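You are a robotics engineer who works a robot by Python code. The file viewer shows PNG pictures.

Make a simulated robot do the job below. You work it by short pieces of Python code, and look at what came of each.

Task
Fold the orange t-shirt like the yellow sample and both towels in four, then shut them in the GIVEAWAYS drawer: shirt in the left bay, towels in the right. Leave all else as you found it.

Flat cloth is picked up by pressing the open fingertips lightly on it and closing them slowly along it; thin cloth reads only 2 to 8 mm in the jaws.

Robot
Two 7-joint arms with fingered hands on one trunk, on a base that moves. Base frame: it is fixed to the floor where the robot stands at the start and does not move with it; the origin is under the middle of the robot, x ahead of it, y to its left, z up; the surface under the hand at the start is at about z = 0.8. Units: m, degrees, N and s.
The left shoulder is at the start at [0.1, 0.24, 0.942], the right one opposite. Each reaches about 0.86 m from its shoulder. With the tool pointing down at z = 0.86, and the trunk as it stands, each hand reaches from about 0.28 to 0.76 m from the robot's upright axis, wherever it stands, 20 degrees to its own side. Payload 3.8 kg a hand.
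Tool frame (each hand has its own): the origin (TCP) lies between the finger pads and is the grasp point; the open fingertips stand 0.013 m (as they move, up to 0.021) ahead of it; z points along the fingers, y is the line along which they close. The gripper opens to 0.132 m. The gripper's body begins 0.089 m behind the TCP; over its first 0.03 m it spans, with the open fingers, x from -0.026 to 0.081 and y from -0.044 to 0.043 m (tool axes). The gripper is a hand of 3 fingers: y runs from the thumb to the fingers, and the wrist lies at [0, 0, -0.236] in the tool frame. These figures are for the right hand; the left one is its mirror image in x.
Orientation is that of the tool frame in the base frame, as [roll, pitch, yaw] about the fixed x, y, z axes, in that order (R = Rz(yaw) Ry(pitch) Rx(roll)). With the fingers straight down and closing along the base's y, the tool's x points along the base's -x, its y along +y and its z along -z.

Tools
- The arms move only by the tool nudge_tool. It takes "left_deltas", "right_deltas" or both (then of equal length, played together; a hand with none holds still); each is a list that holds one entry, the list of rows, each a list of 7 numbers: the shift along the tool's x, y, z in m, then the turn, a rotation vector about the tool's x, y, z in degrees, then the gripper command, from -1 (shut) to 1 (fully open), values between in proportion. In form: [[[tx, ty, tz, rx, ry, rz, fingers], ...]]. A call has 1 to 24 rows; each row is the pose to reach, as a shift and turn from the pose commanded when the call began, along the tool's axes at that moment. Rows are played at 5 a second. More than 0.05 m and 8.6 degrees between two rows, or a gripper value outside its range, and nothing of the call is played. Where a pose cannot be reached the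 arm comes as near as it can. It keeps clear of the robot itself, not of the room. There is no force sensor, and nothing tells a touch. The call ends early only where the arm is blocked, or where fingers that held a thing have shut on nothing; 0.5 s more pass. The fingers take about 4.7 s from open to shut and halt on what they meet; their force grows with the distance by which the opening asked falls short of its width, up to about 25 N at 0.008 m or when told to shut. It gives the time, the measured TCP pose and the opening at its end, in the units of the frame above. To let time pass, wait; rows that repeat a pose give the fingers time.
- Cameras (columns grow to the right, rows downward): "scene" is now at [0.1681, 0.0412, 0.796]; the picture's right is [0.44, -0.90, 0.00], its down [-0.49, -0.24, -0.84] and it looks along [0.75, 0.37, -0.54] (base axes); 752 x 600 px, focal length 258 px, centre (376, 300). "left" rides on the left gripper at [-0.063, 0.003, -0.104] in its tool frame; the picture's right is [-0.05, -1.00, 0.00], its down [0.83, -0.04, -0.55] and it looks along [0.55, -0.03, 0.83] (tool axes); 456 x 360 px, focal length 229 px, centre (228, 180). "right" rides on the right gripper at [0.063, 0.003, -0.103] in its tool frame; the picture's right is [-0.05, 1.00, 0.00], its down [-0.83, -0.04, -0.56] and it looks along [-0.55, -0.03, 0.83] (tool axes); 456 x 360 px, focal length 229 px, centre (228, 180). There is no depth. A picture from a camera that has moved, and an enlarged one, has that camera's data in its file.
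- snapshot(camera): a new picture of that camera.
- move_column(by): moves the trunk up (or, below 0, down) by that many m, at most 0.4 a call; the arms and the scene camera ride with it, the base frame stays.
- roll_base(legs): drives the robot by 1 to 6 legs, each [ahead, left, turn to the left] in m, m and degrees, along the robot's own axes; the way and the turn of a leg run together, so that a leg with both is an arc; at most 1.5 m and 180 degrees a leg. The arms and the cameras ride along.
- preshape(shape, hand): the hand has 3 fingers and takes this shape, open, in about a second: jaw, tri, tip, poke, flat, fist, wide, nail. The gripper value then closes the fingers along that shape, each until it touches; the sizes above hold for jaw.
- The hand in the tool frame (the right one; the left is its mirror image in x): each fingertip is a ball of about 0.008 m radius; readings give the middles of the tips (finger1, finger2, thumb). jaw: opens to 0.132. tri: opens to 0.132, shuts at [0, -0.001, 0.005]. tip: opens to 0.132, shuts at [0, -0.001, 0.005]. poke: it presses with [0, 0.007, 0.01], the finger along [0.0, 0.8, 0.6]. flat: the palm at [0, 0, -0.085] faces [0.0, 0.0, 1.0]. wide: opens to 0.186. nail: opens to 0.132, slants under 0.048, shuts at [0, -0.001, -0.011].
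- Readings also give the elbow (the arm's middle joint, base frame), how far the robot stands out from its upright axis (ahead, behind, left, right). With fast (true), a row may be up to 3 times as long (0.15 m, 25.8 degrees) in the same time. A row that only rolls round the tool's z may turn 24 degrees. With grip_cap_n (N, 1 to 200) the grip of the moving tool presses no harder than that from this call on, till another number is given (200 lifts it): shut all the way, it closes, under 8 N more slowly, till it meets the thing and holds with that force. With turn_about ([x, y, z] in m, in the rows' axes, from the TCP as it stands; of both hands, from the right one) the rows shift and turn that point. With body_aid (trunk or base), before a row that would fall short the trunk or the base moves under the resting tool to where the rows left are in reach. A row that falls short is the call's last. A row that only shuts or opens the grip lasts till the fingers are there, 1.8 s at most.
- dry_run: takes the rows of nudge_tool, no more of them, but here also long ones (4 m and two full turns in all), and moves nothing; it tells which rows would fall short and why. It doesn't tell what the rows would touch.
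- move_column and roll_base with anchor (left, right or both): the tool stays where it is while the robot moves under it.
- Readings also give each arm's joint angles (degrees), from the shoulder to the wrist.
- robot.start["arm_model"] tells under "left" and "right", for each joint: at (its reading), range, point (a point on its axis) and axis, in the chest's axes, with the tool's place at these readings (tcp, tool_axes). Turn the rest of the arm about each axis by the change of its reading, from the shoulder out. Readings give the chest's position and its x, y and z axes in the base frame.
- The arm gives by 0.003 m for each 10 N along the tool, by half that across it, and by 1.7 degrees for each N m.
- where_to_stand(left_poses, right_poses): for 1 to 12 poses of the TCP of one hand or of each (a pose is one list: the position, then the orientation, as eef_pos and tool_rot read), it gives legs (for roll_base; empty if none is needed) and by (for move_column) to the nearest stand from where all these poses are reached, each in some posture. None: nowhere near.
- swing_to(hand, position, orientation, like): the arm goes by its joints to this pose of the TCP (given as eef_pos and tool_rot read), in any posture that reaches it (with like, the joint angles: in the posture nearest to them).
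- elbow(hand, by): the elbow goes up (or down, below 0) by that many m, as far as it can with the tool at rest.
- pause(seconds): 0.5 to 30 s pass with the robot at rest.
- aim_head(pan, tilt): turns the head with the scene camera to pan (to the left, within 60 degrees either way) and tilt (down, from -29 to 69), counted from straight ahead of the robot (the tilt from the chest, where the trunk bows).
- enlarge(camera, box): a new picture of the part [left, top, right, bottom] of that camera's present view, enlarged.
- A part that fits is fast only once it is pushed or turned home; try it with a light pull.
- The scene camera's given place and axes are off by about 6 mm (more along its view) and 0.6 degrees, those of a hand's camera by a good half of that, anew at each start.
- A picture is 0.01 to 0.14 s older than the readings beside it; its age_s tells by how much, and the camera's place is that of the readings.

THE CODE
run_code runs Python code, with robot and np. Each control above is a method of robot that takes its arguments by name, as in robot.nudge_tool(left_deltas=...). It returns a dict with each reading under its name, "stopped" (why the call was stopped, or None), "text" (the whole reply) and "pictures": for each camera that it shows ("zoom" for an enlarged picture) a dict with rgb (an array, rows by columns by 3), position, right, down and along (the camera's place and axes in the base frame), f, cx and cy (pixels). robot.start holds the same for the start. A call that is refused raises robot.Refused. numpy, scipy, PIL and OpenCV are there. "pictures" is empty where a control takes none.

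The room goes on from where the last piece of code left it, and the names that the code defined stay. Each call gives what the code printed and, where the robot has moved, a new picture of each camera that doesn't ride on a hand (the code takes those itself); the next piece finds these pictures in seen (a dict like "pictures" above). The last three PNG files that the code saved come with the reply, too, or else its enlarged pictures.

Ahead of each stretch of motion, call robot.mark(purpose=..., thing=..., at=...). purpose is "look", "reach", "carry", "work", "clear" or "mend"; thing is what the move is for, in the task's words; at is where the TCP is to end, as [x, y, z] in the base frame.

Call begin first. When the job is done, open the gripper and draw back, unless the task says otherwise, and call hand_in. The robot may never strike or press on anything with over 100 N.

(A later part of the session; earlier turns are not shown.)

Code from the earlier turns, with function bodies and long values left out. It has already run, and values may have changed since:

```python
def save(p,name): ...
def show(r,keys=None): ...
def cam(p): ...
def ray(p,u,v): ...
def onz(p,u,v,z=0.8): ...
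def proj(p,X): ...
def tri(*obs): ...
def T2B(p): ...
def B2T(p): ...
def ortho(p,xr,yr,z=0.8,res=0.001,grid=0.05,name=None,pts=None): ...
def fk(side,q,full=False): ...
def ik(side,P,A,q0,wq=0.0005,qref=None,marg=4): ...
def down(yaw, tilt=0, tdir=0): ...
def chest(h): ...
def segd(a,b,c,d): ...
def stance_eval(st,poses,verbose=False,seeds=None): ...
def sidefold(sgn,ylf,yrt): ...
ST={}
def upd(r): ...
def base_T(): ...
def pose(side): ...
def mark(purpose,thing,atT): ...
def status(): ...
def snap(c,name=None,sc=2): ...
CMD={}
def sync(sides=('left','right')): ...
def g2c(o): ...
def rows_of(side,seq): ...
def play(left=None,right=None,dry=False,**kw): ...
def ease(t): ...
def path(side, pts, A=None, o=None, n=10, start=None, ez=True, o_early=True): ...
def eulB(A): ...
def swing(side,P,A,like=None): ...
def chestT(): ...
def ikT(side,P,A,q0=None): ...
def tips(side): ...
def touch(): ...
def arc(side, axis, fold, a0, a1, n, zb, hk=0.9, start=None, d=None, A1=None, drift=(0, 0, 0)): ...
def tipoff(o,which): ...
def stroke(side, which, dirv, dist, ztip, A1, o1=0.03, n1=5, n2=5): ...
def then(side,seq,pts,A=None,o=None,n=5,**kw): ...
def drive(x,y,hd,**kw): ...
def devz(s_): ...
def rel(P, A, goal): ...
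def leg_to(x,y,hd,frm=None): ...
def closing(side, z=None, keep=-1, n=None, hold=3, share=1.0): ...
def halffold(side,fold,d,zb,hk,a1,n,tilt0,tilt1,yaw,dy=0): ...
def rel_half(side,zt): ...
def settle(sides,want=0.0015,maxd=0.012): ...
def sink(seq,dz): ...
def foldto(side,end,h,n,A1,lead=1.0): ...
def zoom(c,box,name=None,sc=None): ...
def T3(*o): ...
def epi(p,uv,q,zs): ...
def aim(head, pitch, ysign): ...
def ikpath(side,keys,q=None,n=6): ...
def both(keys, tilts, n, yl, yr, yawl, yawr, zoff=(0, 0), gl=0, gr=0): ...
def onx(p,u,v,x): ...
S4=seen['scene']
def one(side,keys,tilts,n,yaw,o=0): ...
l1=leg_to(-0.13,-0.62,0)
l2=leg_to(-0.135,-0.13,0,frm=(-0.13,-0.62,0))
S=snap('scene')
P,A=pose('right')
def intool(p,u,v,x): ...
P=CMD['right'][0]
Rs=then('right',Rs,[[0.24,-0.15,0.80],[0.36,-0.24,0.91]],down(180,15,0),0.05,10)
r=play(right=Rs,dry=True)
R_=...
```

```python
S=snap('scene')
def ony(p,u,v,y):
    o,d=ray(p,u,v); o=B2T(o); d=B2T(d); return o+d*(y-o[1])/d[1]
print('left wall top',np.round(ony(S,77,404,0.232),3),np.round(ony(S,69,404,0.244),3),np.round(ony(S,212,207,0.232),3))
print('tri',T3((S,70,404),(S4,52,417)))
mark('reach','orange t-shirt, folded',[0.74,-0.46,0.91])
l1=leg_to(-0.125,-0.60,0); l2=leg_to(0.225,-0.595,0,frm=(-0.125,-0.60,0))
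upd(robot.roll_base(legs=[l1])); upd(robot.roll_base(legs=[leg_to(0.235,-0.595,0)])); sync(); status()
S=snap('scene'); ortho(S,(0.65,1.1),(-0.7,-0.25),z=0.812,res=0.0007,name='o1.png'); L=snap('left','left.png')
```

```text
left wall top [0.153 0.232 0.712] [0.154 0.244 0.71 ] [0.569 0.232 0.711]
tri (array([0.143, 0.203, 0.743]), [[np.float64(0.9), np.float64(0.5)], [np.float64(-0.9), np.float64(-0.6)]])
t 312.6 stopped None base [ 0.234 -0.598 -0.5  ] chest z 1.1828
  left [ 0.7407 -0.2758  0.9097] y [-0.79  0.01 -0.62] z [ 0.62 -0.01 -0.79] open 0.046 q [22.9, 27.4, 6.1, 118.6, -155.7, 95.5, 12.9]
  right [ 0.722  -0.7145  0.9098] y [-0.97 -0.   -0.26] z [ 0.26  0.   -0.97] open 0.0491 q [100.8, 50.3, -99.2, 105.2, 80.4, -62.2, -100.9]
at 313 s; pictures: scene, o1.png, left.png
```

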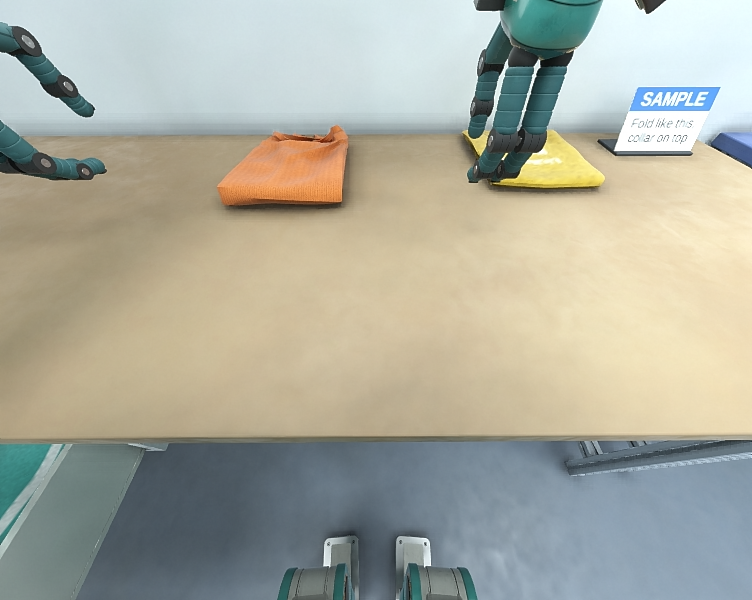

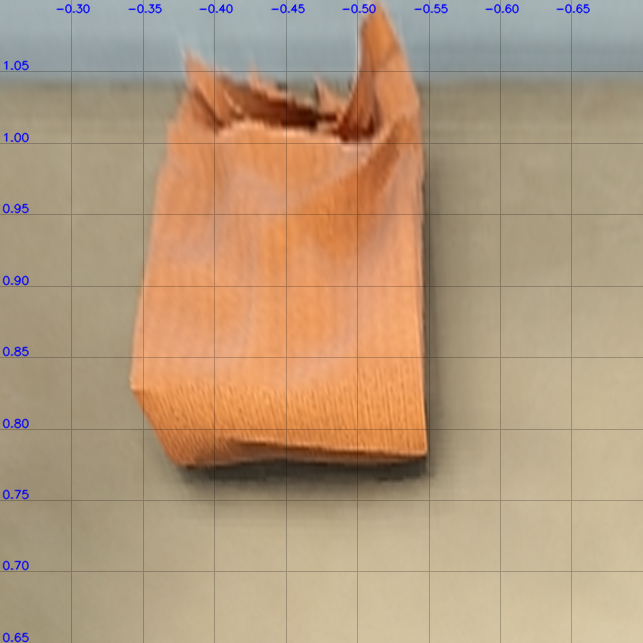

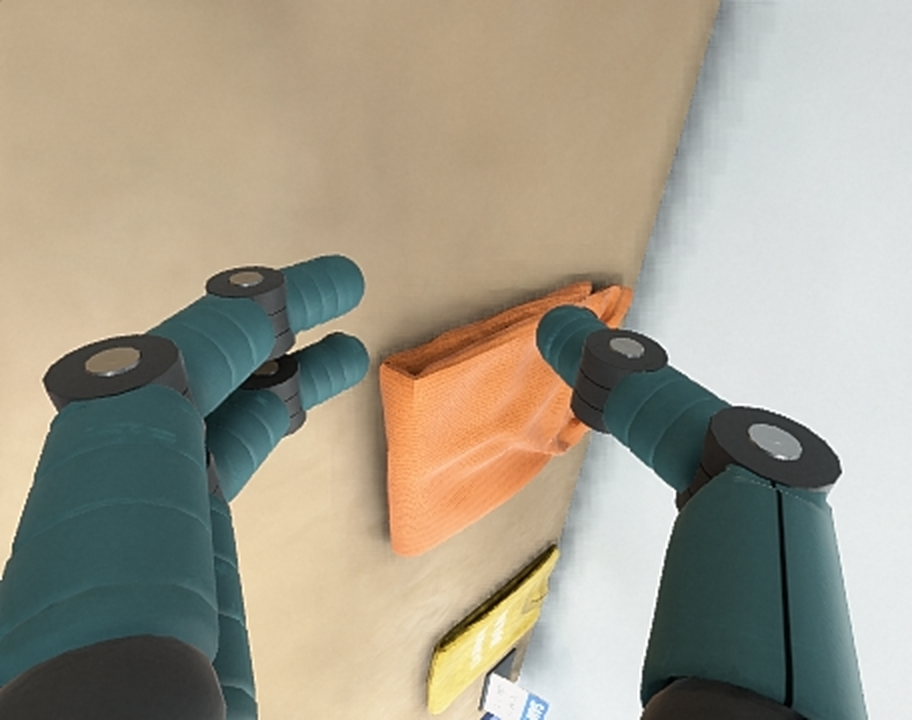

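```python
status()
```

```text
t 312.6 stopped None base [ 0.234 -0.598 -0.5  ] chest z 1.1828
  left [ 0.7407 -0.2758  0.9097] y [-0.79  0.01 -0.62] z [ 0.62 -0.01 -0.79] open 0.046 q [22.9, 27.4, 6.1, 118.6, -155.7, 95.5, 12.9]
  right [ 0.722  -0.7145  0.9098] y [-0.97 -0.   -0.26] z [ 0.26  0.   -0.97] open 0.0491 q [100.8, 50.3, -99.2, 105.2, 80.4, -62.2, -100.9]
at 313 s; pictures: none, as the robot has not moved
```

```python
ps=snap('scene','s.png')
pl=snap('left','l.png'); pr=snap('right','r.png')
```

```text
at 313 s; pictures: s.png, l.png, r.png
```

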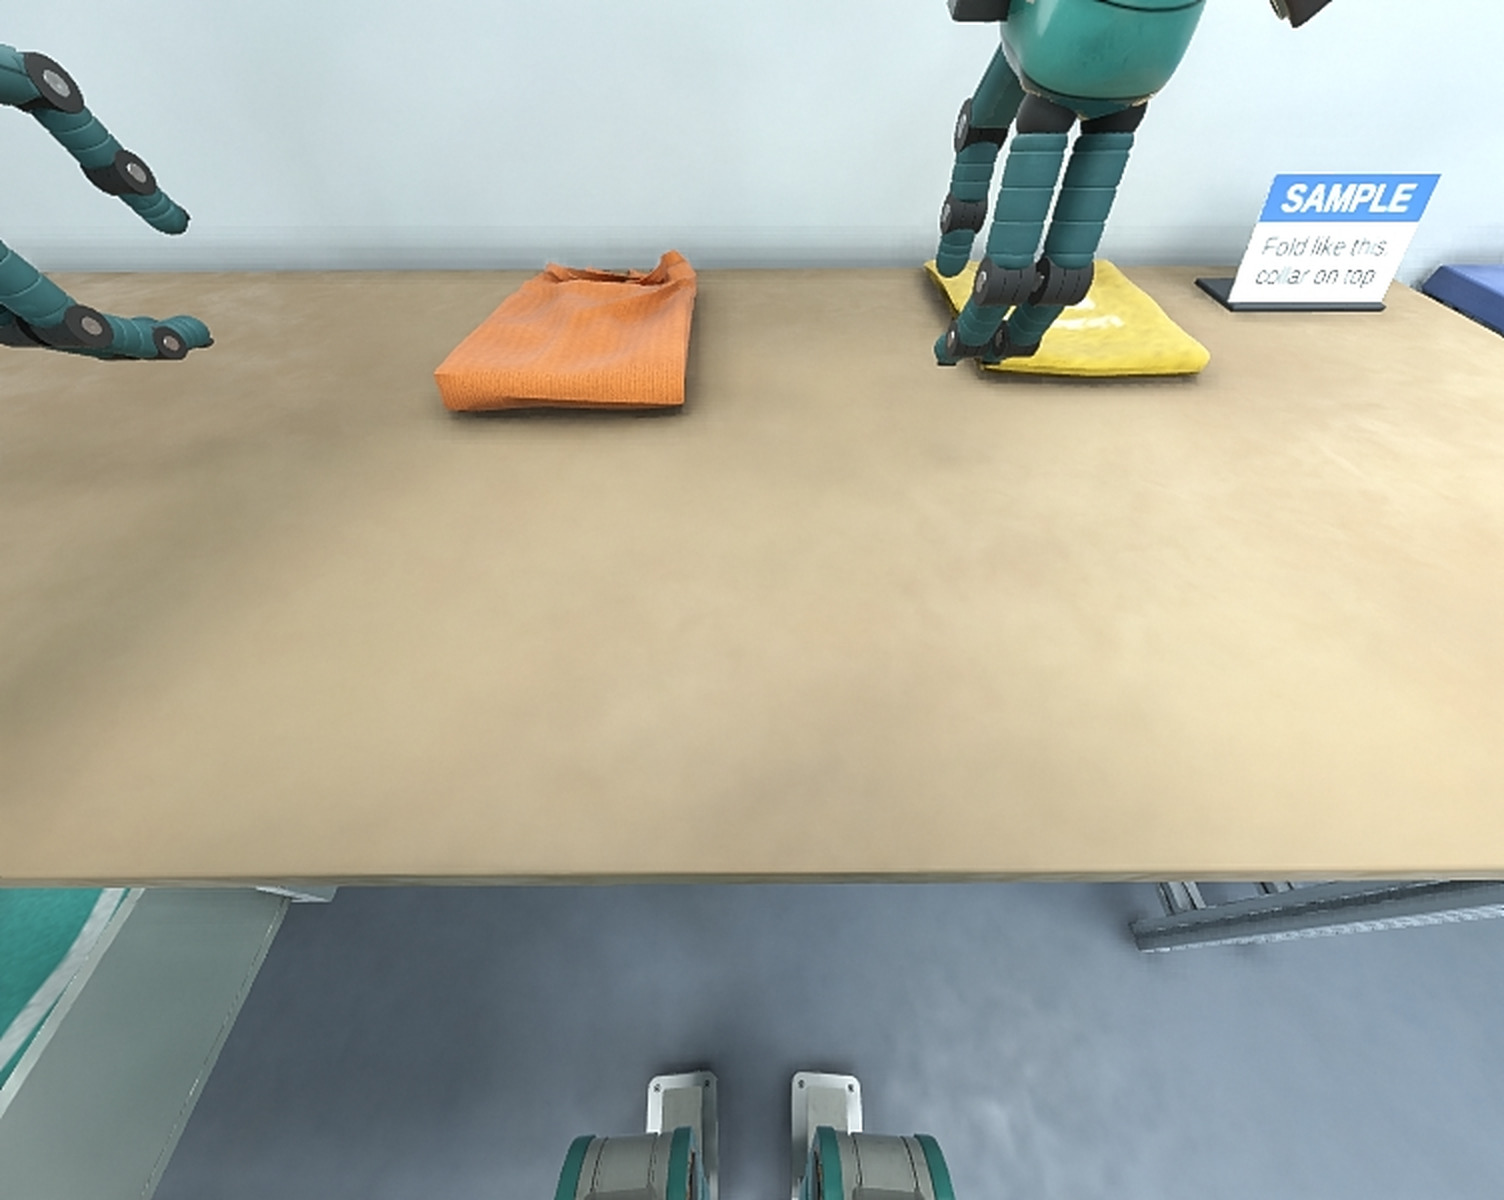

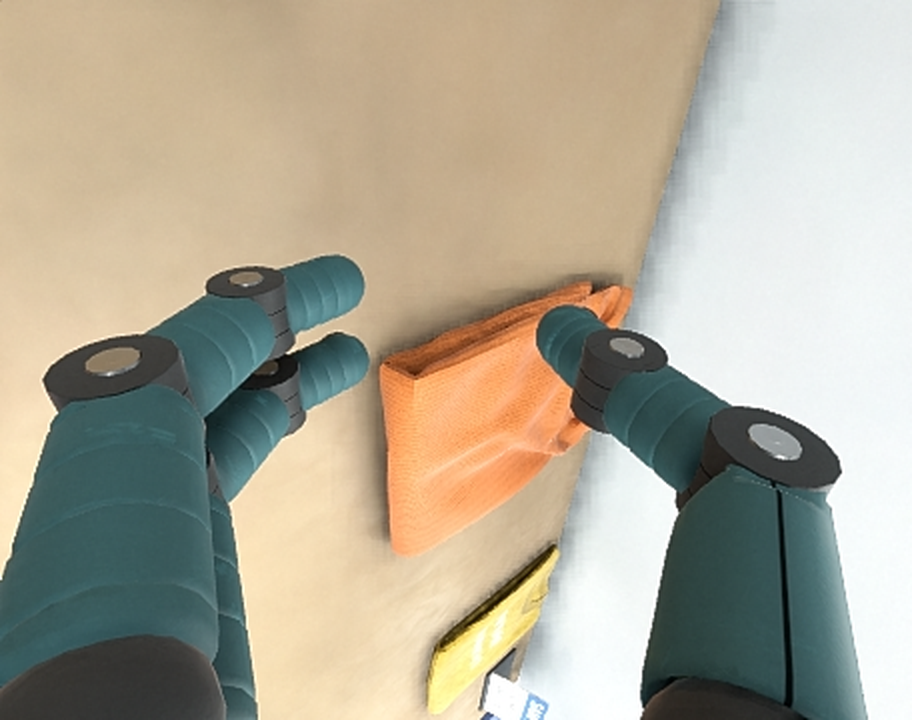

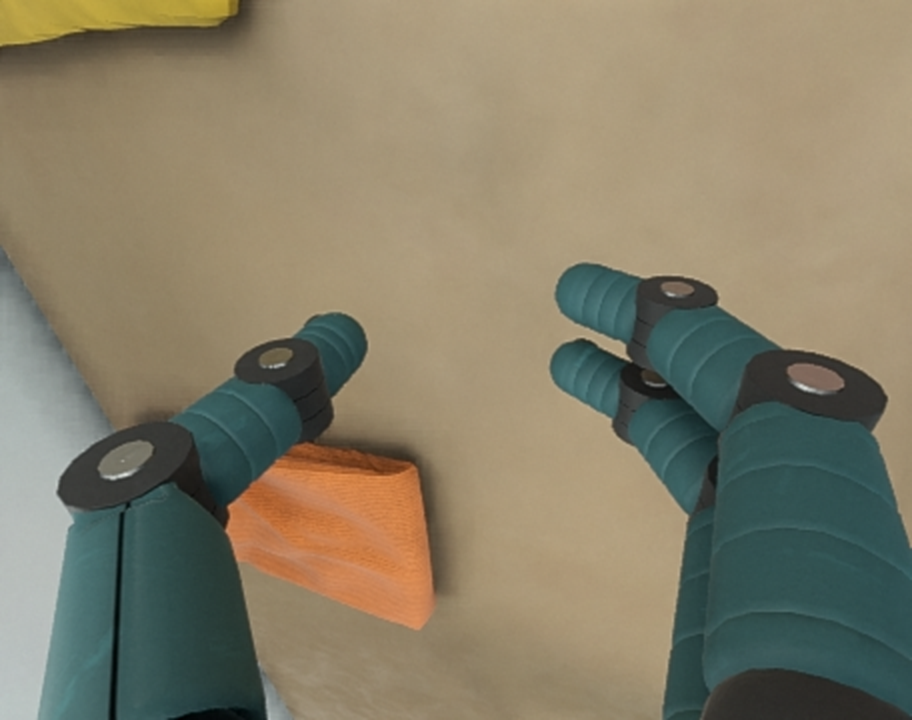

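```python
print('NL top',T3((pl,414/2,378/2),(pr,420/2,629/2),(ps,436/2,372/2)))
print('NR top',T3((pl,403/2,556/2),(pr,415/2,465/2),(ps,685/2,373/2)))
print('NL bot',T3((pl,381/2,360/2),(ps,446/2,408/2)))
print('NR bot',B2T(onz(ps,685/2,403/2,0.806)))
print(robot.start['arm_model']['left'])
AL=down(180,12,0)
L=path('left',[(0.775,-0.36,0.895),(0.788,-0.388,0.868)],AL,0.054,n=9)
R=path('right',[(0.775,-0.56,0.895),(0.788,-0.52,0.868)],AL,0.054,n=9)
r=play(L,R,dry=True)
ikpath('left',[((0.788,-0.388,0.868),AL),((0.788,-0.388,0.816),AL),((0.85,-0.388,1.0),AL),((0.85,-0.388,1.06),AL),((0.75,-0.533,1.06),AL)])
ikpath('right',[((0.788,-0.52,0.868),AL),((0.788,-0.52,0.816),AL),((0.85,-0.52,1.0),AL),((0.85,-0.52,1.06),AL),((0.75,-0.663,1.06),AL)])
```

```text
NL top (array([ 0.793, -0.363,  0.826]), [[np.float64(8.1), np.float64(1.5)], [np.float64(2.2), np.float64(-0.0)], [np.float64(0.0), np.float64(4.0)]])
NR top (array([ 0.788, -0.549,  0.815]), [[np.float64(6.3), np.float64(4.2)], [np.float64(-2.5), np.float64(3.4)], [np.float64(-0.2), np.float64(11.4)]])
NL bot (array([ 0.782, -0.361,  0.803]), [[np.float64(5.1), np.float64(2.3)], [np.float64(-1.3), np.float64(3.9)]])
NR bot [ 0.79315641 -0.54844032  0.806     ]
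{'at': [60.92, 124.65, -12.55, 141.75, -60.07, 75.69, -36.08], 'range': [[-66.0, 170.0], [-23.0, 147.0], [-147.0, 147.0], [2.0, 144.0], [-164.0, 164.0], [-115.0, 115.0], [-172.0, 172.0]], 'point': [[0.02, 0.1739, 0.0], [0.0378, 0.2398, 0.01], [0.0125, 0.3238, 0.0508], [-0.0273, 0.515, 0.1677], [0.0413, 0.4528, 0.2045], [0.1652, 0.2948, 0.23], [0.1968, 0.2949, 0.185]], 'axis': [[0.0, -0.9553, -0.2955], [0.486, -0.2583, 0.8349], [0.2623, -0.8682, -0.4212], [0.7081, 0.4697, -0.5272], [-0.6118, 0.7809, -0.126], [0.6588, 0.5912, 0.4653], [-0.5755, -0.0024, 0.8178]], 'slides': [False, False, False, False, False, False, False], 'tcp': [0.3012, 0.2953, 0.0367], 'tool_axes': [[-0.8178, -0.0029, -0.5755], [-0.0038, 1.0, 0.0003], [0.5755, 0.0024, -0.8178]]}
every row is in reach
left fingertips at the last pose, as now bent (base frame): [[0.846, -0.024, 0.857], [0.856, -0.046, 0.857], [0.907, -0.01, 0.871]]
right fingertips at the last pose, as now bent (base frame): [[0.91, -0.167, 0.856], [0.9, -0.145, 0.856], [0.964, -0.129, 0.871]]
left [ 0.79 -0.39  0.87] rot 26 [  47.   18.   -7.   86. -159.  110.   20.] err 0.0
left [ 0.79 -0.39  0.82] rot 0 [  44.   17.   -9.   83. -160.  103.   19.] err 0.0
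left [ 0.85 -0.39  1.  ] rot 0 [  70.   29.  -17.   69. -140.  111.   25.] err 0.0
left [ 0.85 -0.39  1.06] rot 0 [  79.   36.  -26.   67. -127.  111.   30.] err 0.0
left [ 0.75 -0.53  1.06] rot 0 [  84.   33.  -44.   90. -111.  111.   64.] err 0.0
right [ 0.79 -0.52  0.87] rot 3 [  98.   10.  -94.   52.   90.  -67. -116.] err 0.0
right [ 0.79 -0.52  0.82] rot 0 [  93.    6.  -96.   46.   89.  -63. -118.] err 0.0
right [ 0.85 -0.52  1.  ] rot 0 [ 109.   -3.  -85.   11.   98.  -81. -144.] err 0.004
right [ 0.85 -0.52  1.06] rot 0 [ 114.   -1.  -85.   11.  101.  -85. -145.] err 0.009
right [ 0.75 -0.66  1.06] rot 0 [ 111.   45.  -86.   90.   98.  -80. -113.] err 0.0
at 313 s; pictures: scene
```

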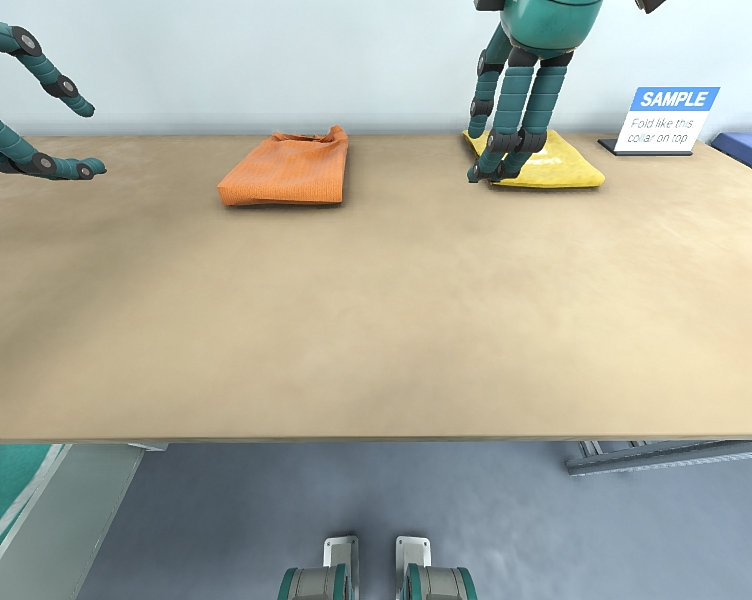

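```python
AL=down(180,14,0)
L=path('left',[(0.778,-0.35,0.895),(0.793,-0.386,0.866)],AL,0.056,n=8)
R=path('right',[(0.775,-0.58,0.895),(0.793,-0.522,0.866)],AL,0.056,n=8)
mark('reach','orange t-shirt',(0.795,-0.386,0.817))
r=play(L,R); status(); touch()
pl=snap('left','l.png'); pr=snap('right','r.png')
print(tips('left'),tips('right'))
```

```text
t 314.8 stopped None base [ 0.235 -0.598 -0.5  ] chest z 1.1829
  left [ 0.7927 -0.3858  0.8661] y [-0.97 -0.   -0.24] z [ 0.24 -0.   -0.97] open 0.055 q [51.4, 34.5, -27.2, 87.1, -137.2, 98.7, 35.8]
  right [ 0.7928 -0.5218  0.8655] y [-0.97 -0.   -0.25] z [ 0.25 -0.   -0.97] open 0.0546 q [98.4, 10.1, -94.8, 54.0, 88.5, -65.5, -113.8]
left cmd [ 0.793 -0.386  0.866] dev mm [-0.3  0.2  0.1] rot [-0.1  0.2 -0. ] open 0.055 tips [[-0.0115, 0.0357, 0.0047], [0.0116, 0.0347, 0.0045], [0.0004, -0.0373, 0.0038]]
right cmd [ 0.793 -0.522  0.866] dev mm [-0.2  0.2 -0.5] rot [-0.2 -0.2  0. ] open 0.0546 tips [[0.0125, 0.0354, 0.0052], [-0.0121, 0.0351, 0.0048], [0.0, -0.0373, 0.0031]]
[[ 0.75914589 -0.37436509  0.85299997]
 [ 0.76006931 -0.3974643   0.85347305]
 [ 0.82982401 -0.38623316  0.87130768]] [[ 0.75973904 -0.53436748  0.85181872]
 [ 0.75993175 -0.50976602  0.85219422]
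 [ 0.82970257 -0.52179819  0.87164465]]
at 315 s; pictures: scene, l.png, r.png
```

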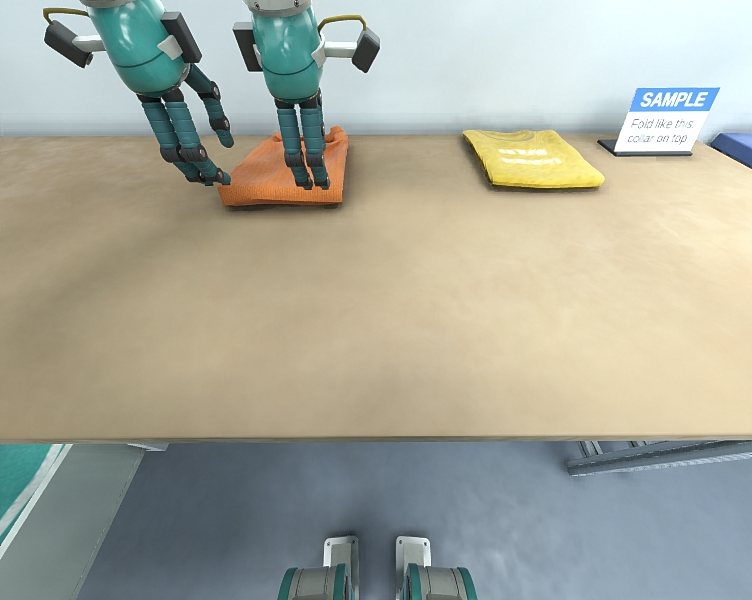

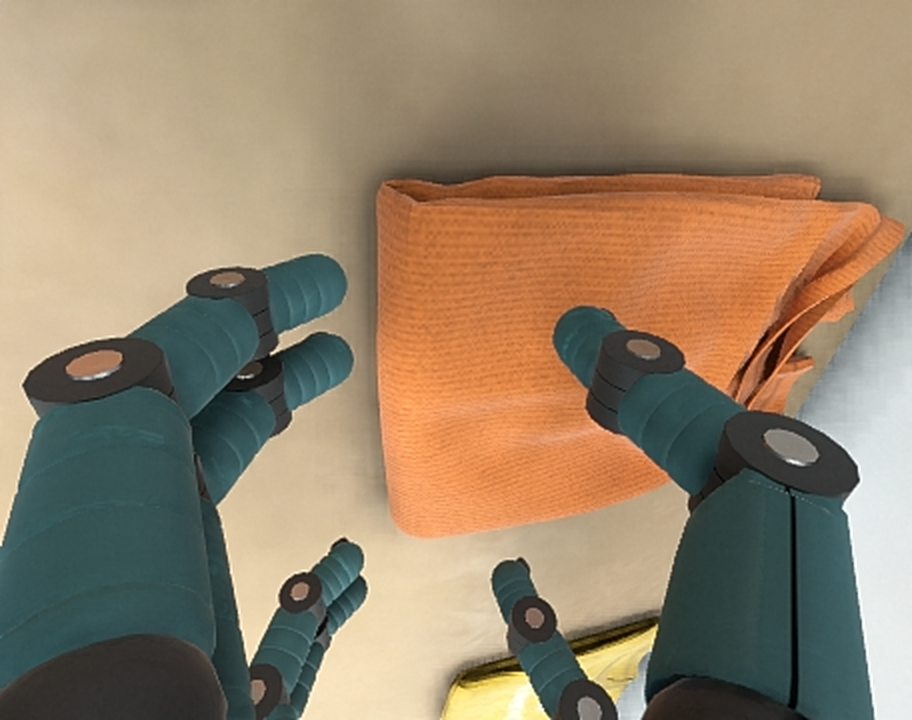

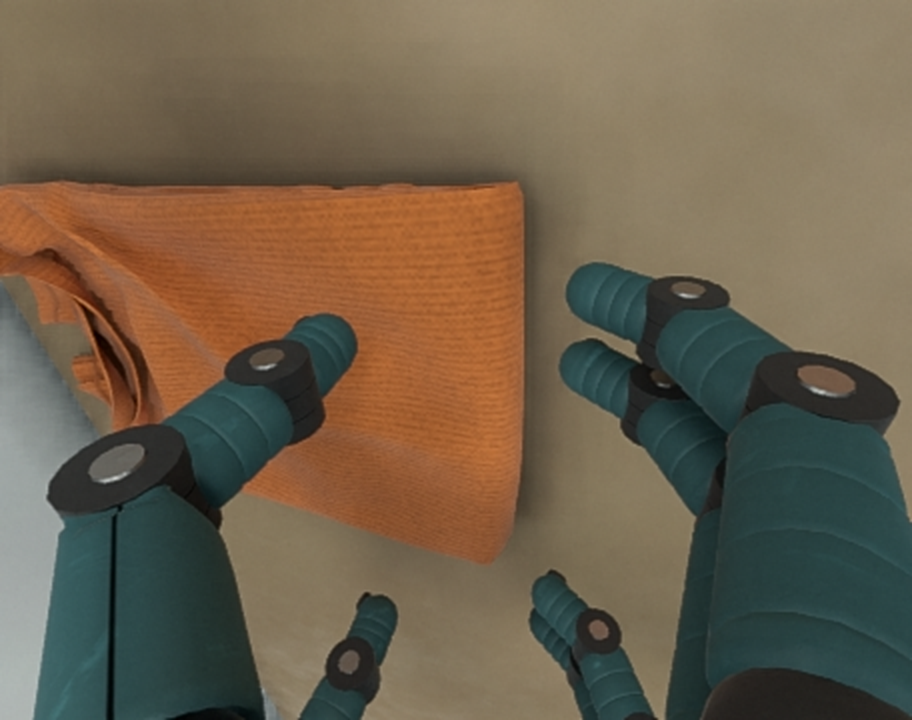

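```python
for nm,p,pts_ in (('L',pl,[(381,182,0.806),(413,202,0.83),(376,260,0.812),(377,370,0.812),(390,500,0.815),(415,537,0.825),(818,177,0.81)]),('R',pr,[(518,182,0.825),(524,230,0.815),(522,350,0.815),(520,470,0.815),(490,563,0.83),(300,186,0.82)])):
    for u,v,z in pts_: print(nm,(u,v),np.round(B2T(onz(p,u/2,v/2,z)),4))
print(T3((pl,413/2,202/2),(pr,490/2,563/2)),T3((pl,418/2,537/2),(pr,517/2,183/2)))
```

```text
L (381, 182) [ 0.7802 -0.3589  0.806 ]
L (413, 202) [ 0.7869 -0.359   0.83  ]
L (376, 260) [ 0.7768 -0.3835  0.812 ]
L (377, 370) [ 0.7751 -0.4303  0.812 ]
L (390, 500) [ 0.7777 -0.5072  0.815 ]
L (415, 537) [ 0.7885 -0.5261  0.825 ]
L (818, 177) [ 0.9572 -0.3567  0.81  ]
R (518, 182) [ 0.7832 -0.5533  0.825 ]
R (524, 230) [ 0.7822 -0.536   0.815 ]
R (522, 350) [ 0.7817 -0.4892  0.815 ]
R (520, 470) [ 0.7809 -0.4233  0.815 ]
R (490, 563) [ 0.7929 -0.3688  0.83  ]
R (300, 186) [ 0.8583 -0.5508  0.82  ]
(array([ 0.791, -0.361,  0.824]), [[np.float64(4.9), np.float64(0.3)], [np.float64(2.9), np.float64(0.2)]]) (array([ 0.789, -0.549,  0.809]), [[np.float64(-3.2), np.float64(0.2)], [np.float64(-5.5), np.float64(0.3)]])
at 315 s; pictures: none, as the robot has not moved
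```

```python
L=path('left',[(0.793,-0.386,0.818)],AL,0.056,n=5)
R=path('right',[(0.798,-0.523,0.822)],AL,0.056,n=5)
r=play(L,R); touch()
zc=settle(('left','right'),want=0.0015,maxd=0.008); touch(); print(zc)
pl=snap('left','l.png'); pr=snap('right','r.png')
```

```text
left cmd [ 0.793 -0.386  0.818] dev mm [ 0.2 -0.3  0.2] rot [-0.1  0.1 -0.1] open 0.055 tips [[-0.0115, 0.0357, 0.0047], [0.0116, 0.0347, 0.0045], [0.0004, -0.0373, 0.0038]]
right cmd [ 0.798 -0.523  0.822] dev mm [ 0.4 -0.1  0.9] rot [-0.1 -0.3  0.1] open 0.0546 tips [[0.0125, 0.0354, 0.0052], [-0.0121, 0.0351, 0.0048], [0.0, -0.0373, 0.0031]]
left cmd [ 0.793 -0.386  0.812] dev mm [-0.3 -0.2  2.6] rot [-0.   0.2  0. ] open 0.055 tips [[-0.0115, 0.0357, 0.0047], [0.0116, 0.0347, 0.0045], [0.0004, -0.0373, 0.0038]]
right cmd [ 0.798 -0.523  0.819] dev mm [-0.3 -0.4  1.2] rot [-0.1 -0.2  0. ] open 0.055 tips [[0.0125, 0.0354, 0.0052], [-0.0121, 0.0351, 0.0048], [0.0, -0.0373, 0.0031]]
{'left': np.float64(0.8131), 'right': np.float64(0.8187000000000001)}
at 318 s; pictures: scene, l.png, r.png
```

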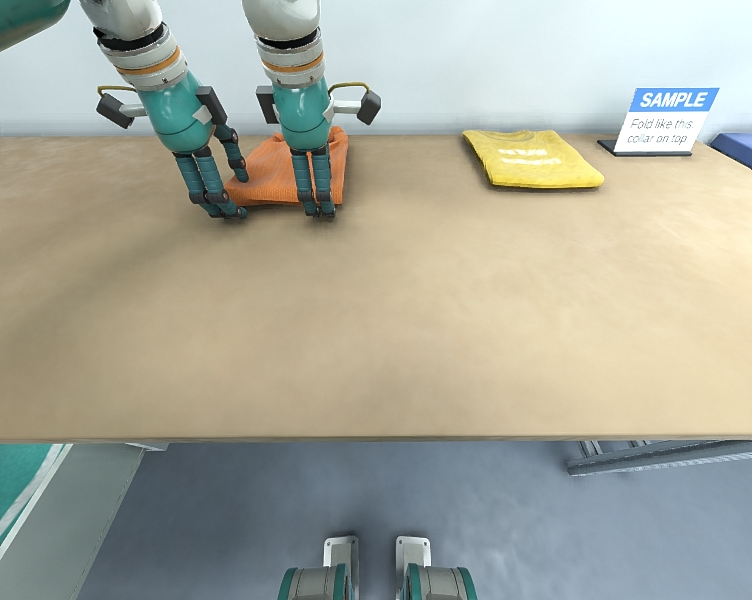

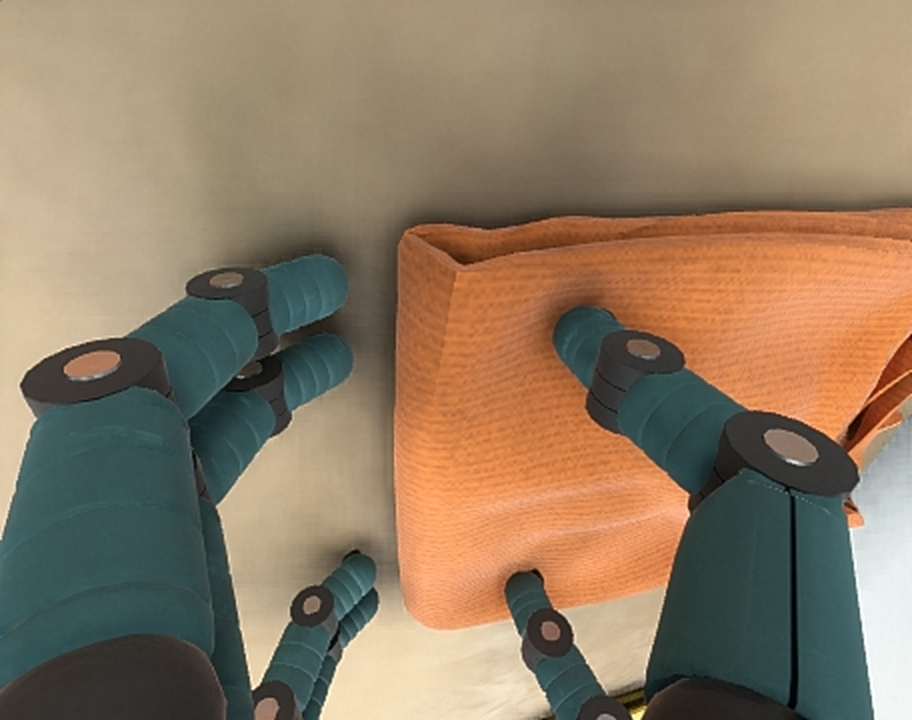

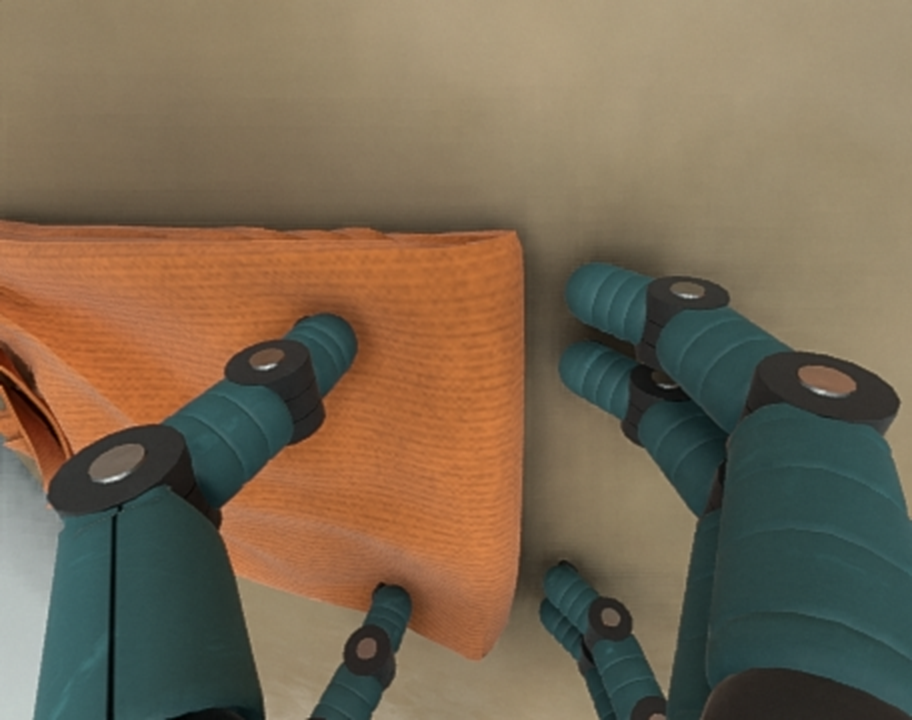

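```python
mark('reach','orange t-shirt',(0.818,-0.386,0.807))
L=closing('left',0.8135); R=closing('right',0.8187)
r=play(L,R); touch()
pl=snap('left','l.png'); pr=snap('right','r.png')
```

```text
left cmd [ 0.8182 -0.386   0.8072] dev mm [-0.2  0.   1.7] rot [-0.1  0.1 -0.1] open 0.0133 tips [[-0.0125, 0.0116, 0.0039], [0.0119, 0.0115, 0.0031], [0.0005, -0.0095, 0.0015]]
right cmd [ 0.8232 -0.523   0.8124] dev mm [-1.   0.1  1.4] rot [-0.1 -0.3  0.1] open 0.016 tips [[0.0115, 0.011, 0.0027], [-0.0123, 0.0103, 0.0029], [0.0004, -0.0092, 0.0013]]
at 321 s; pictures: scene, l.png, r.png
```

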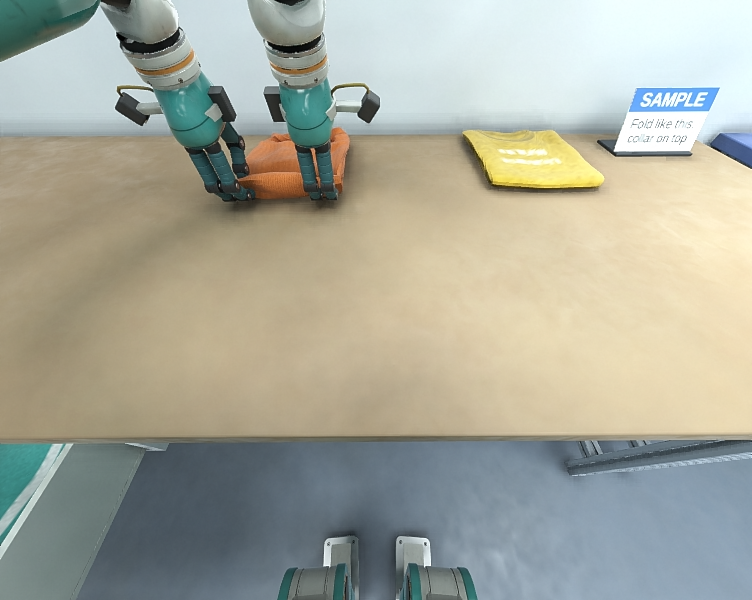

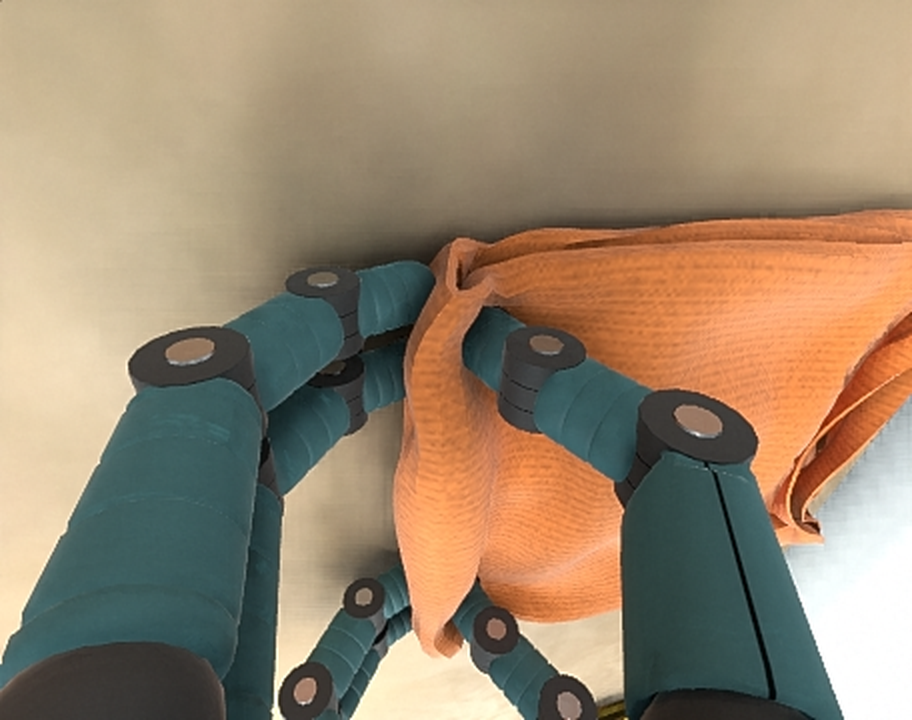

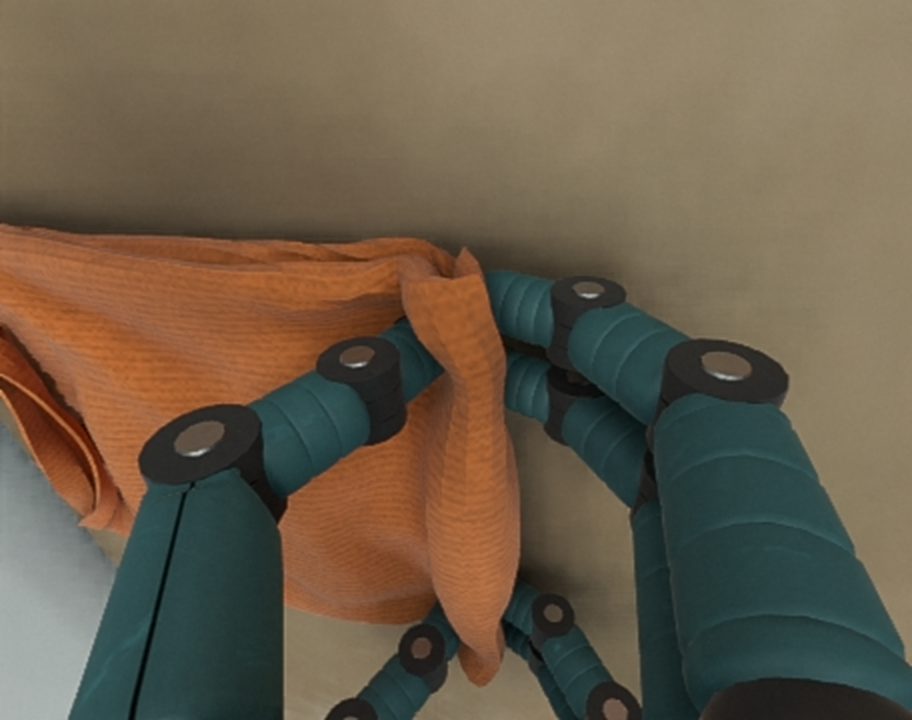

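```python
def duo(keys,tilts,n,dy=0.137,dx=0.0,dz=0.005,o=0):
    # keys: (x,ycentre,z) for the left-hand frame; right hand offset by dx,dz
    from scipy.interpolate import PchipInterpolator
    PL=CMD['left'][0]; PR=CMD['right'][0]
    K=np.array([[PL[0],(PL[1]+PR[1])/2,PL[2]]]+[list(k) for k in keys],float)
    s=np.r_[0,np.cumsum(np.linalg.norm(np.diff(K,axis=0),axis=1))]; s/=s[-1]
    f=PchipInterpolator(s,K); ft=PchipInterpolator(s,tilts); off0=PR-PL; off1=np.array([dx,-dy,dz]); Ls=[];Rs=[]
    for i in range(1,n+1):
        t=min(1,ease(i/n)); c=f(t); off=off0+(off1-off0)*t; A=down(180,float(ft(t)),0)
        pl_=c+np.array([0,-off[1]/2,0]); Ls.append((pl_,A,o)); Rs.append((pl_+off,A,o))
    return Ls,Rs
L,R=duo([(0.828,-0.4545,0.88),(0.825,-0.456,0.97),(0.79,-0.47,1.045),(0.70,-0.54,1.07),(0.60,-0.598,1.07)],[14,18,25,26,20,14],24,dx=0.004)
r=play(L,R,dry=True)
for h in (1.183,1.1):
    print('h',h)
    poses=[{'left':((x,0.155,z),down(180,t,0)),'right':((x,0.018,z),down(180,t,0))} for x,z,t in [(0.22,1.07,14),(0.2,0.85,10),(0.3,0.74,10),(0.39,0.635,10),(0.44,0.635,20)]]
    print(stance_eval((-0.13,0.087,0,h),poses,verbose=True,seeds={'left':[84,33,-44,90,-111,111,64],'right':[111,45,-86,90,98,-80,-113]}))
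```

```text
every row is in reach
left fingertips at the last pose, as now bent (base frame): [[0.752, -0.224, 1.064], [0.761, -0.246, 1.065], [0.775, -0.226, 1.072]]
right fingertips at the last pose, as now bent (base frame): [[0.823, -0.368, 1.069], [0.813, -0.347, 1.069], [0.836, -0.349, 1.076]]
h 1.183
left [0.22 0.16 1.07] [ 88.  43. -48. 127. -92. 111.  99.] 0.0 0.0 elbow [0.2  0.43 1.2 ]
right [0.22 0.02 1.07] [117.  55. -83. 128.  99. -80. -83.] 0.0 0.0 elbow [ 0.16 -0.28  1.35]
left [0.2  0.16 0.85] [  66.   40.  -71.  126. -122.   95.   96.] 0.0 0.0 elbow [0.17 0.45 1.07]
right [0.2  0.02 0.85] [ 93.  42. -98. 127.  66. -71. -71.] 0.0 0.0 elbow [ 0.2  -0.25  1.2 ]
left [0.3  0.16 0.74] [  63.   34.  -76.   96. -128.   77.   78.] 0.0 0.0 elbow [0.16 0.43 1.04]
right [0.3  0.02 0.74] [  83.   34. -102.   96.   65.  -58.  -90.] 0.0 0.0 elbow [ 0.2  -0.23  1.13]
left [0.39 0.16 0.64] [  62.   17.  -76.   52. -124.   59.   54.] 0.0 0.0 elbow [0.16 0.34 1.  ]
right [0.39 0.02 0.64] [  72.   18.  -99.   52.   74.  -48. -120.] 0.0 0.0 elbow [ 0.18 -0.16  1.04]
left [0.44 0.16 0.64] [  63.   14.  -77.   44. -131.   50.   56.] 0.0 0.0 elbow [0.16 0.32 1.  ]
right [0.44 0.02 0.64] [  72.   14. -101.   44.   67.  -41. -116.] 0.0 0.0 elbow [ 0.18 -0.14  1.04]
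(np.float64(0.0), [np.float64(0.14), np.float64(0.14), np.float64(0.14), np.float64(0.14), np.float64(0.14)])
h 1.1
left [0.22 0.16 1.07] [113.  49. -47. 124. -76. 111. 103.] 0.0 0.0 elbow [0.22 0.43 1.2 ]
right [0.22 0.02 1.07] [134.  60. -74. 125. 112. -90. -85.] 0.0 0.0 elbow [ 0.17 -0.28  1.29]
left [0.2  0.16 0.85] [  89.   46.  -67.  136. -106.   99.  107.] 0.0 0.0 elbow [0.22 0.45 1.06]
right [0.2  0.02 0.85] [110.  50. -89. 136.  79. -78. -68.] 0.0 0.0 elbow [ 0.23 -0.26  1.16]
left [0.3  0.16 0.74] [  82.   44.  -76.  112. -119.   83.   87.] 0.0 0.0 elbow [0.21 0.45 1.01]
right [0.3  0.02 0.74] [100.  45. -97. 112.  69. -67. -85.] 0.0 0.0 elbow [ 0.23 -0.25  1.1 ]
left [0.39 0.16 0.64] [  78.   33.  -79.   80. -121.   68.   70.] 0.0 0.0 elbow [0.21 0.4  0.97]
right [0.39 0.02 0.64] [  90.   33.  -99.   80.   71.  -56. -104.] 0.0 0.0 elbow [ 0.24 -0.21  1.03]
left [0.44 0.16 0.64] [  78.   31.  -80.   76. -130.   63.   72.] 0.0 0.0 elbow [0.21 0.39 0.97]
right [0.44 0.02 0.64] [  90.   31. -100.   76.   60.  -52.  -99.] 0.0 0.0 elbow [ 0.24 -0.2   1.02]
(np.float64(0.0), [np.float64(0.14), np.float64(0.14), np.float64(0.14), np.float64(0.14), np.float64(0.14)])
at 321 s; pictures: scene
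```

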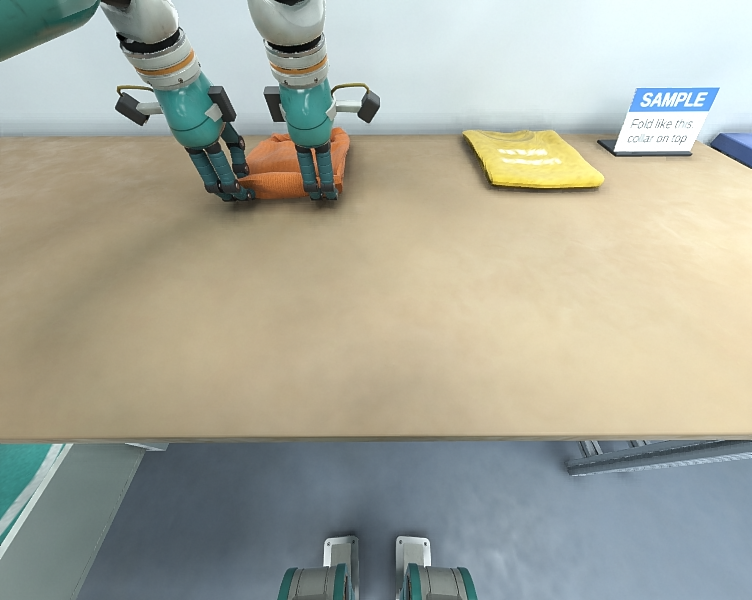

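```python
mark('carry','orange t-shirt',(0.60,-0.53,1.07))
r=play(L,R); status(); touch()
pl=snap('left','l.png'); pr=snap('right','r.png')
```

```text
t 326.4 stopped None base [ 0.235 -0.598 -0.5  ] chest z 1.1832
  left [ 0.6004 -0.5293  1.0703] y [-0.97  0.   -0.25] z [ 0.25  0.   -0.97] open 0.0121 q [95.6, 48.8, -59.1, 124.3, -89.4, 100.1, 95.6]
  right [ 0.6035 -0.6665  1.0744] y [-0.97 -0.   -0.25] z [ 0.25  0.   -0.97] open 0.0113 q [118.8, 55.0, -86.0, 123.6, 99.9, -77.5, -87.8]
left cmd [ 0.6    -0.5295  1.07  ] dev mm [0.4 0.2 0.3] rot [ 0.1 -0.2 -0.1] open 0.0121 tips [[-0.0118, 0.0104, 0.004], [0.0128, 0.0107, 0.004], [0.0002, -0.0087, 0.0016]]
right cmd [ 0.604  -0.6665  1.075 ] dev mm [-0.5  0.  -0.6] rot [ 0.2 -0.3  0.1] open 0.0113 tips [[0.0129, 0.01, 0.0033], [-0.0118, 0.0104, 0.004], [-0.0002, -0.0107, 0.0022]]
at 328 s; pictures: scene, l.png, r.png
```

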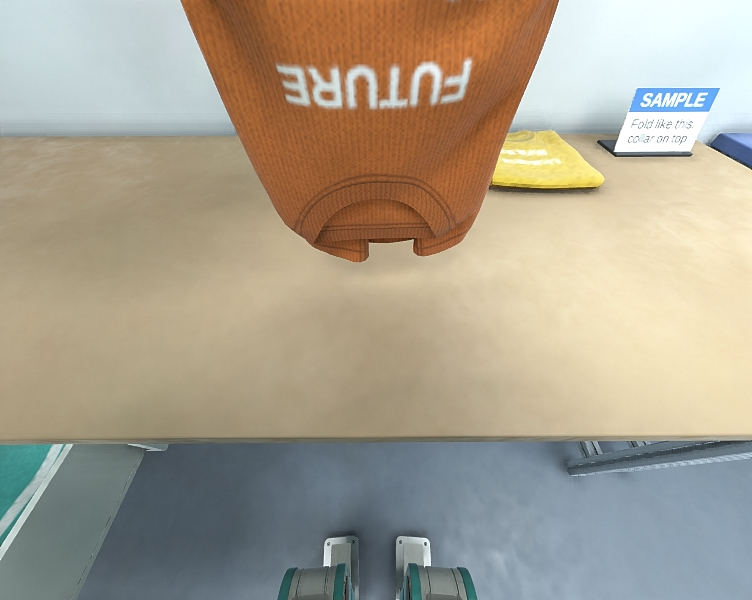

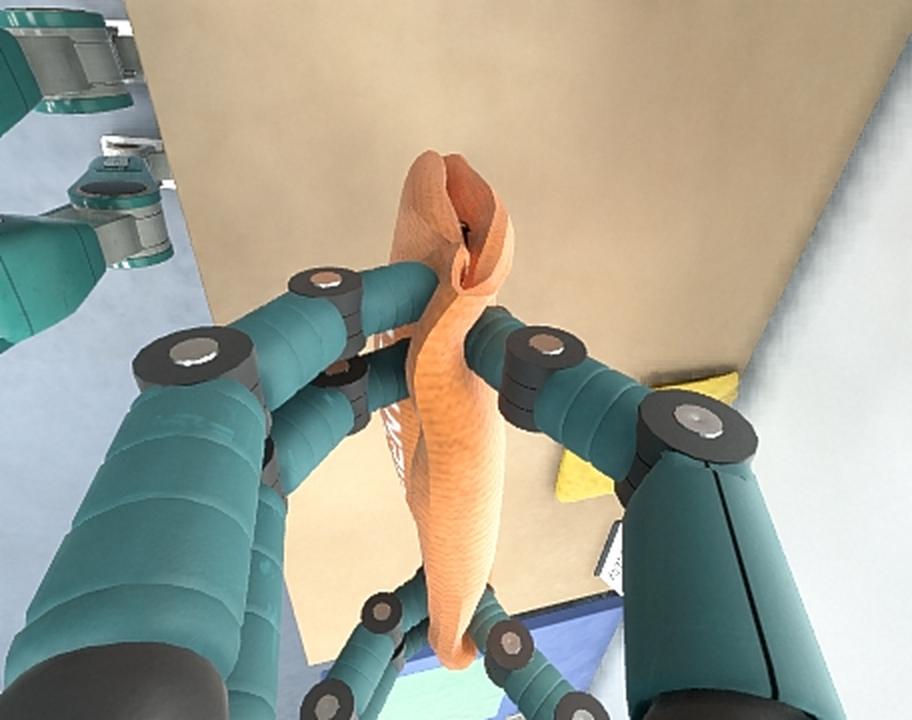

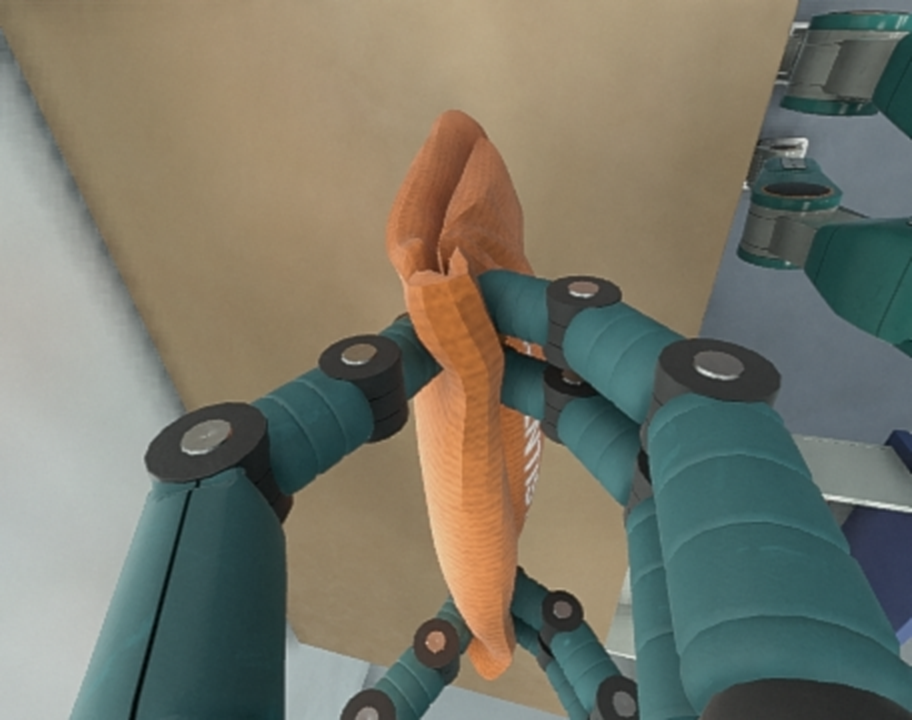

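```python
ps=snap('scene')
z=zoom('scene',[230,120,530,300],'z.png')
for u,v in [(362,262),(420,256),(375,238),(310,245),(465,240)]:
    print((u,v),onx(ps,u,v,0.60),onx(ps,u,v,0.62))
print({k:v for k,v in ST.items() if 'stand' in k or 'out' in k})
```

```text
(362, 262) [ 0.6        -0.58642965  0.86102228] [ 0.62       -0.58507006  0.84196159]
(420, 256) [ 0.6        -0.64035896  0.86828562] [ 0.62       -0.6450397   0.85003846]
(375, 238) [ 0.6        -0.59881437  0.88916961] [ 0.62       -0.59884193  0.87326155]
(310, 245) [ 0.6        -0.54146733  0.88178395] [ 0.62       -0.53507175  0.86504866]
(465, 240) [ 0.6        -0.67702949  0.88662225] [ 0.62       -0.6858175   0.87042888]
{'stands out': [0.42, 0.28, 0.43, 0.43], "left joints allow a turn about the tool's z of": [260.0, -70.0], "right joints allow a turn about the tool's z of": [300.0, -80.0]}
at 328 s; pictures: z.png
```

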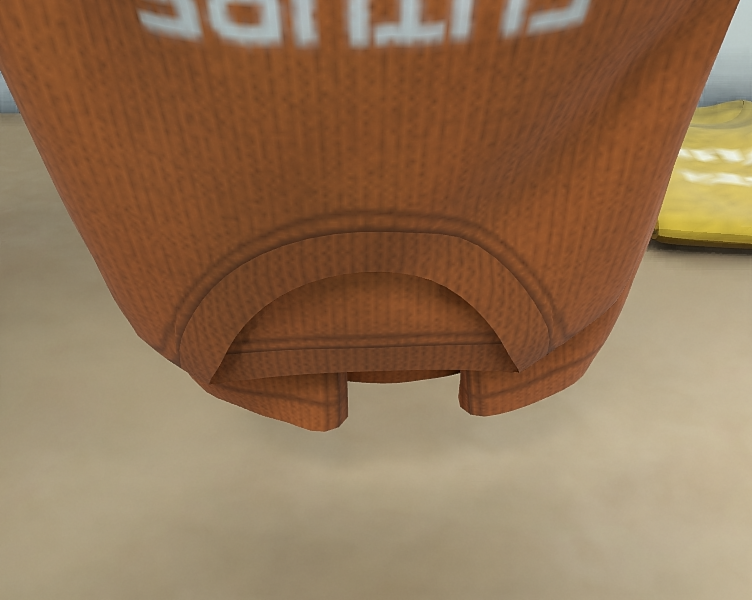

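```python
mark('carry','orange t-shirt',(0.235,0.155,1.07))
legs=[leg_to(-0.135,-0.60,0), leg_to(-0.135,0.088,0,frm=(-0.135,-0.60,0))]
print(legs)
r=upd(robot.roll_base(legs=legs)); sync(); status(); touch()
ps=snap('scene','s.png'); pl=snap('left','l.png'); pr=snap('right','r.png')
```

```text
[[-0.3695107521342563, -0.003490331439840813, 0.5], [0.0, 0.688, 0.0]]
t 336.4 stopped None base [-0.133  0.111 -0.8  ] chest z 1.1834
  left [0.2319 0.1762 1.0704] y [-0.97  0.01 -0.24] z [ 0.24 -0.   -0.97] open 0.0121 q [95.5, 48.8, -59.0, 124.1, -89.2, 100.1, 95.4]
  right [0.2341 0.0393 1.0746] y [-0.97  0.01 -0.25] z [ 0.25  0.   -0.97] open 0.0113 q [118.8, 54.9, -86.0, 123.5, 99.9, -77.5, -87.9]
left cmd [0.2319 0.1762 1.0704] dev mm [0. 0. 0.] rot [0. 0. 0.] open 0.0121 tips [[-0.0118, 0.0104, 0.004], [0.0128, 0.0107, 0.004], [0.0002, -0.0087, 0.0016]]
right cmd [0.2341 0.0393 1.0746] dev mm [0. 0. 0.] rot [0. 0. 0.] open 0.0113 tips [[0.0129, 0.01, 0.0033], [-0.0118, 0.0104, 0.004], [-0.0002, -0.0107, 0.0022]]
at 337 s; pictures: scene, s.png, l.png, r.png
```

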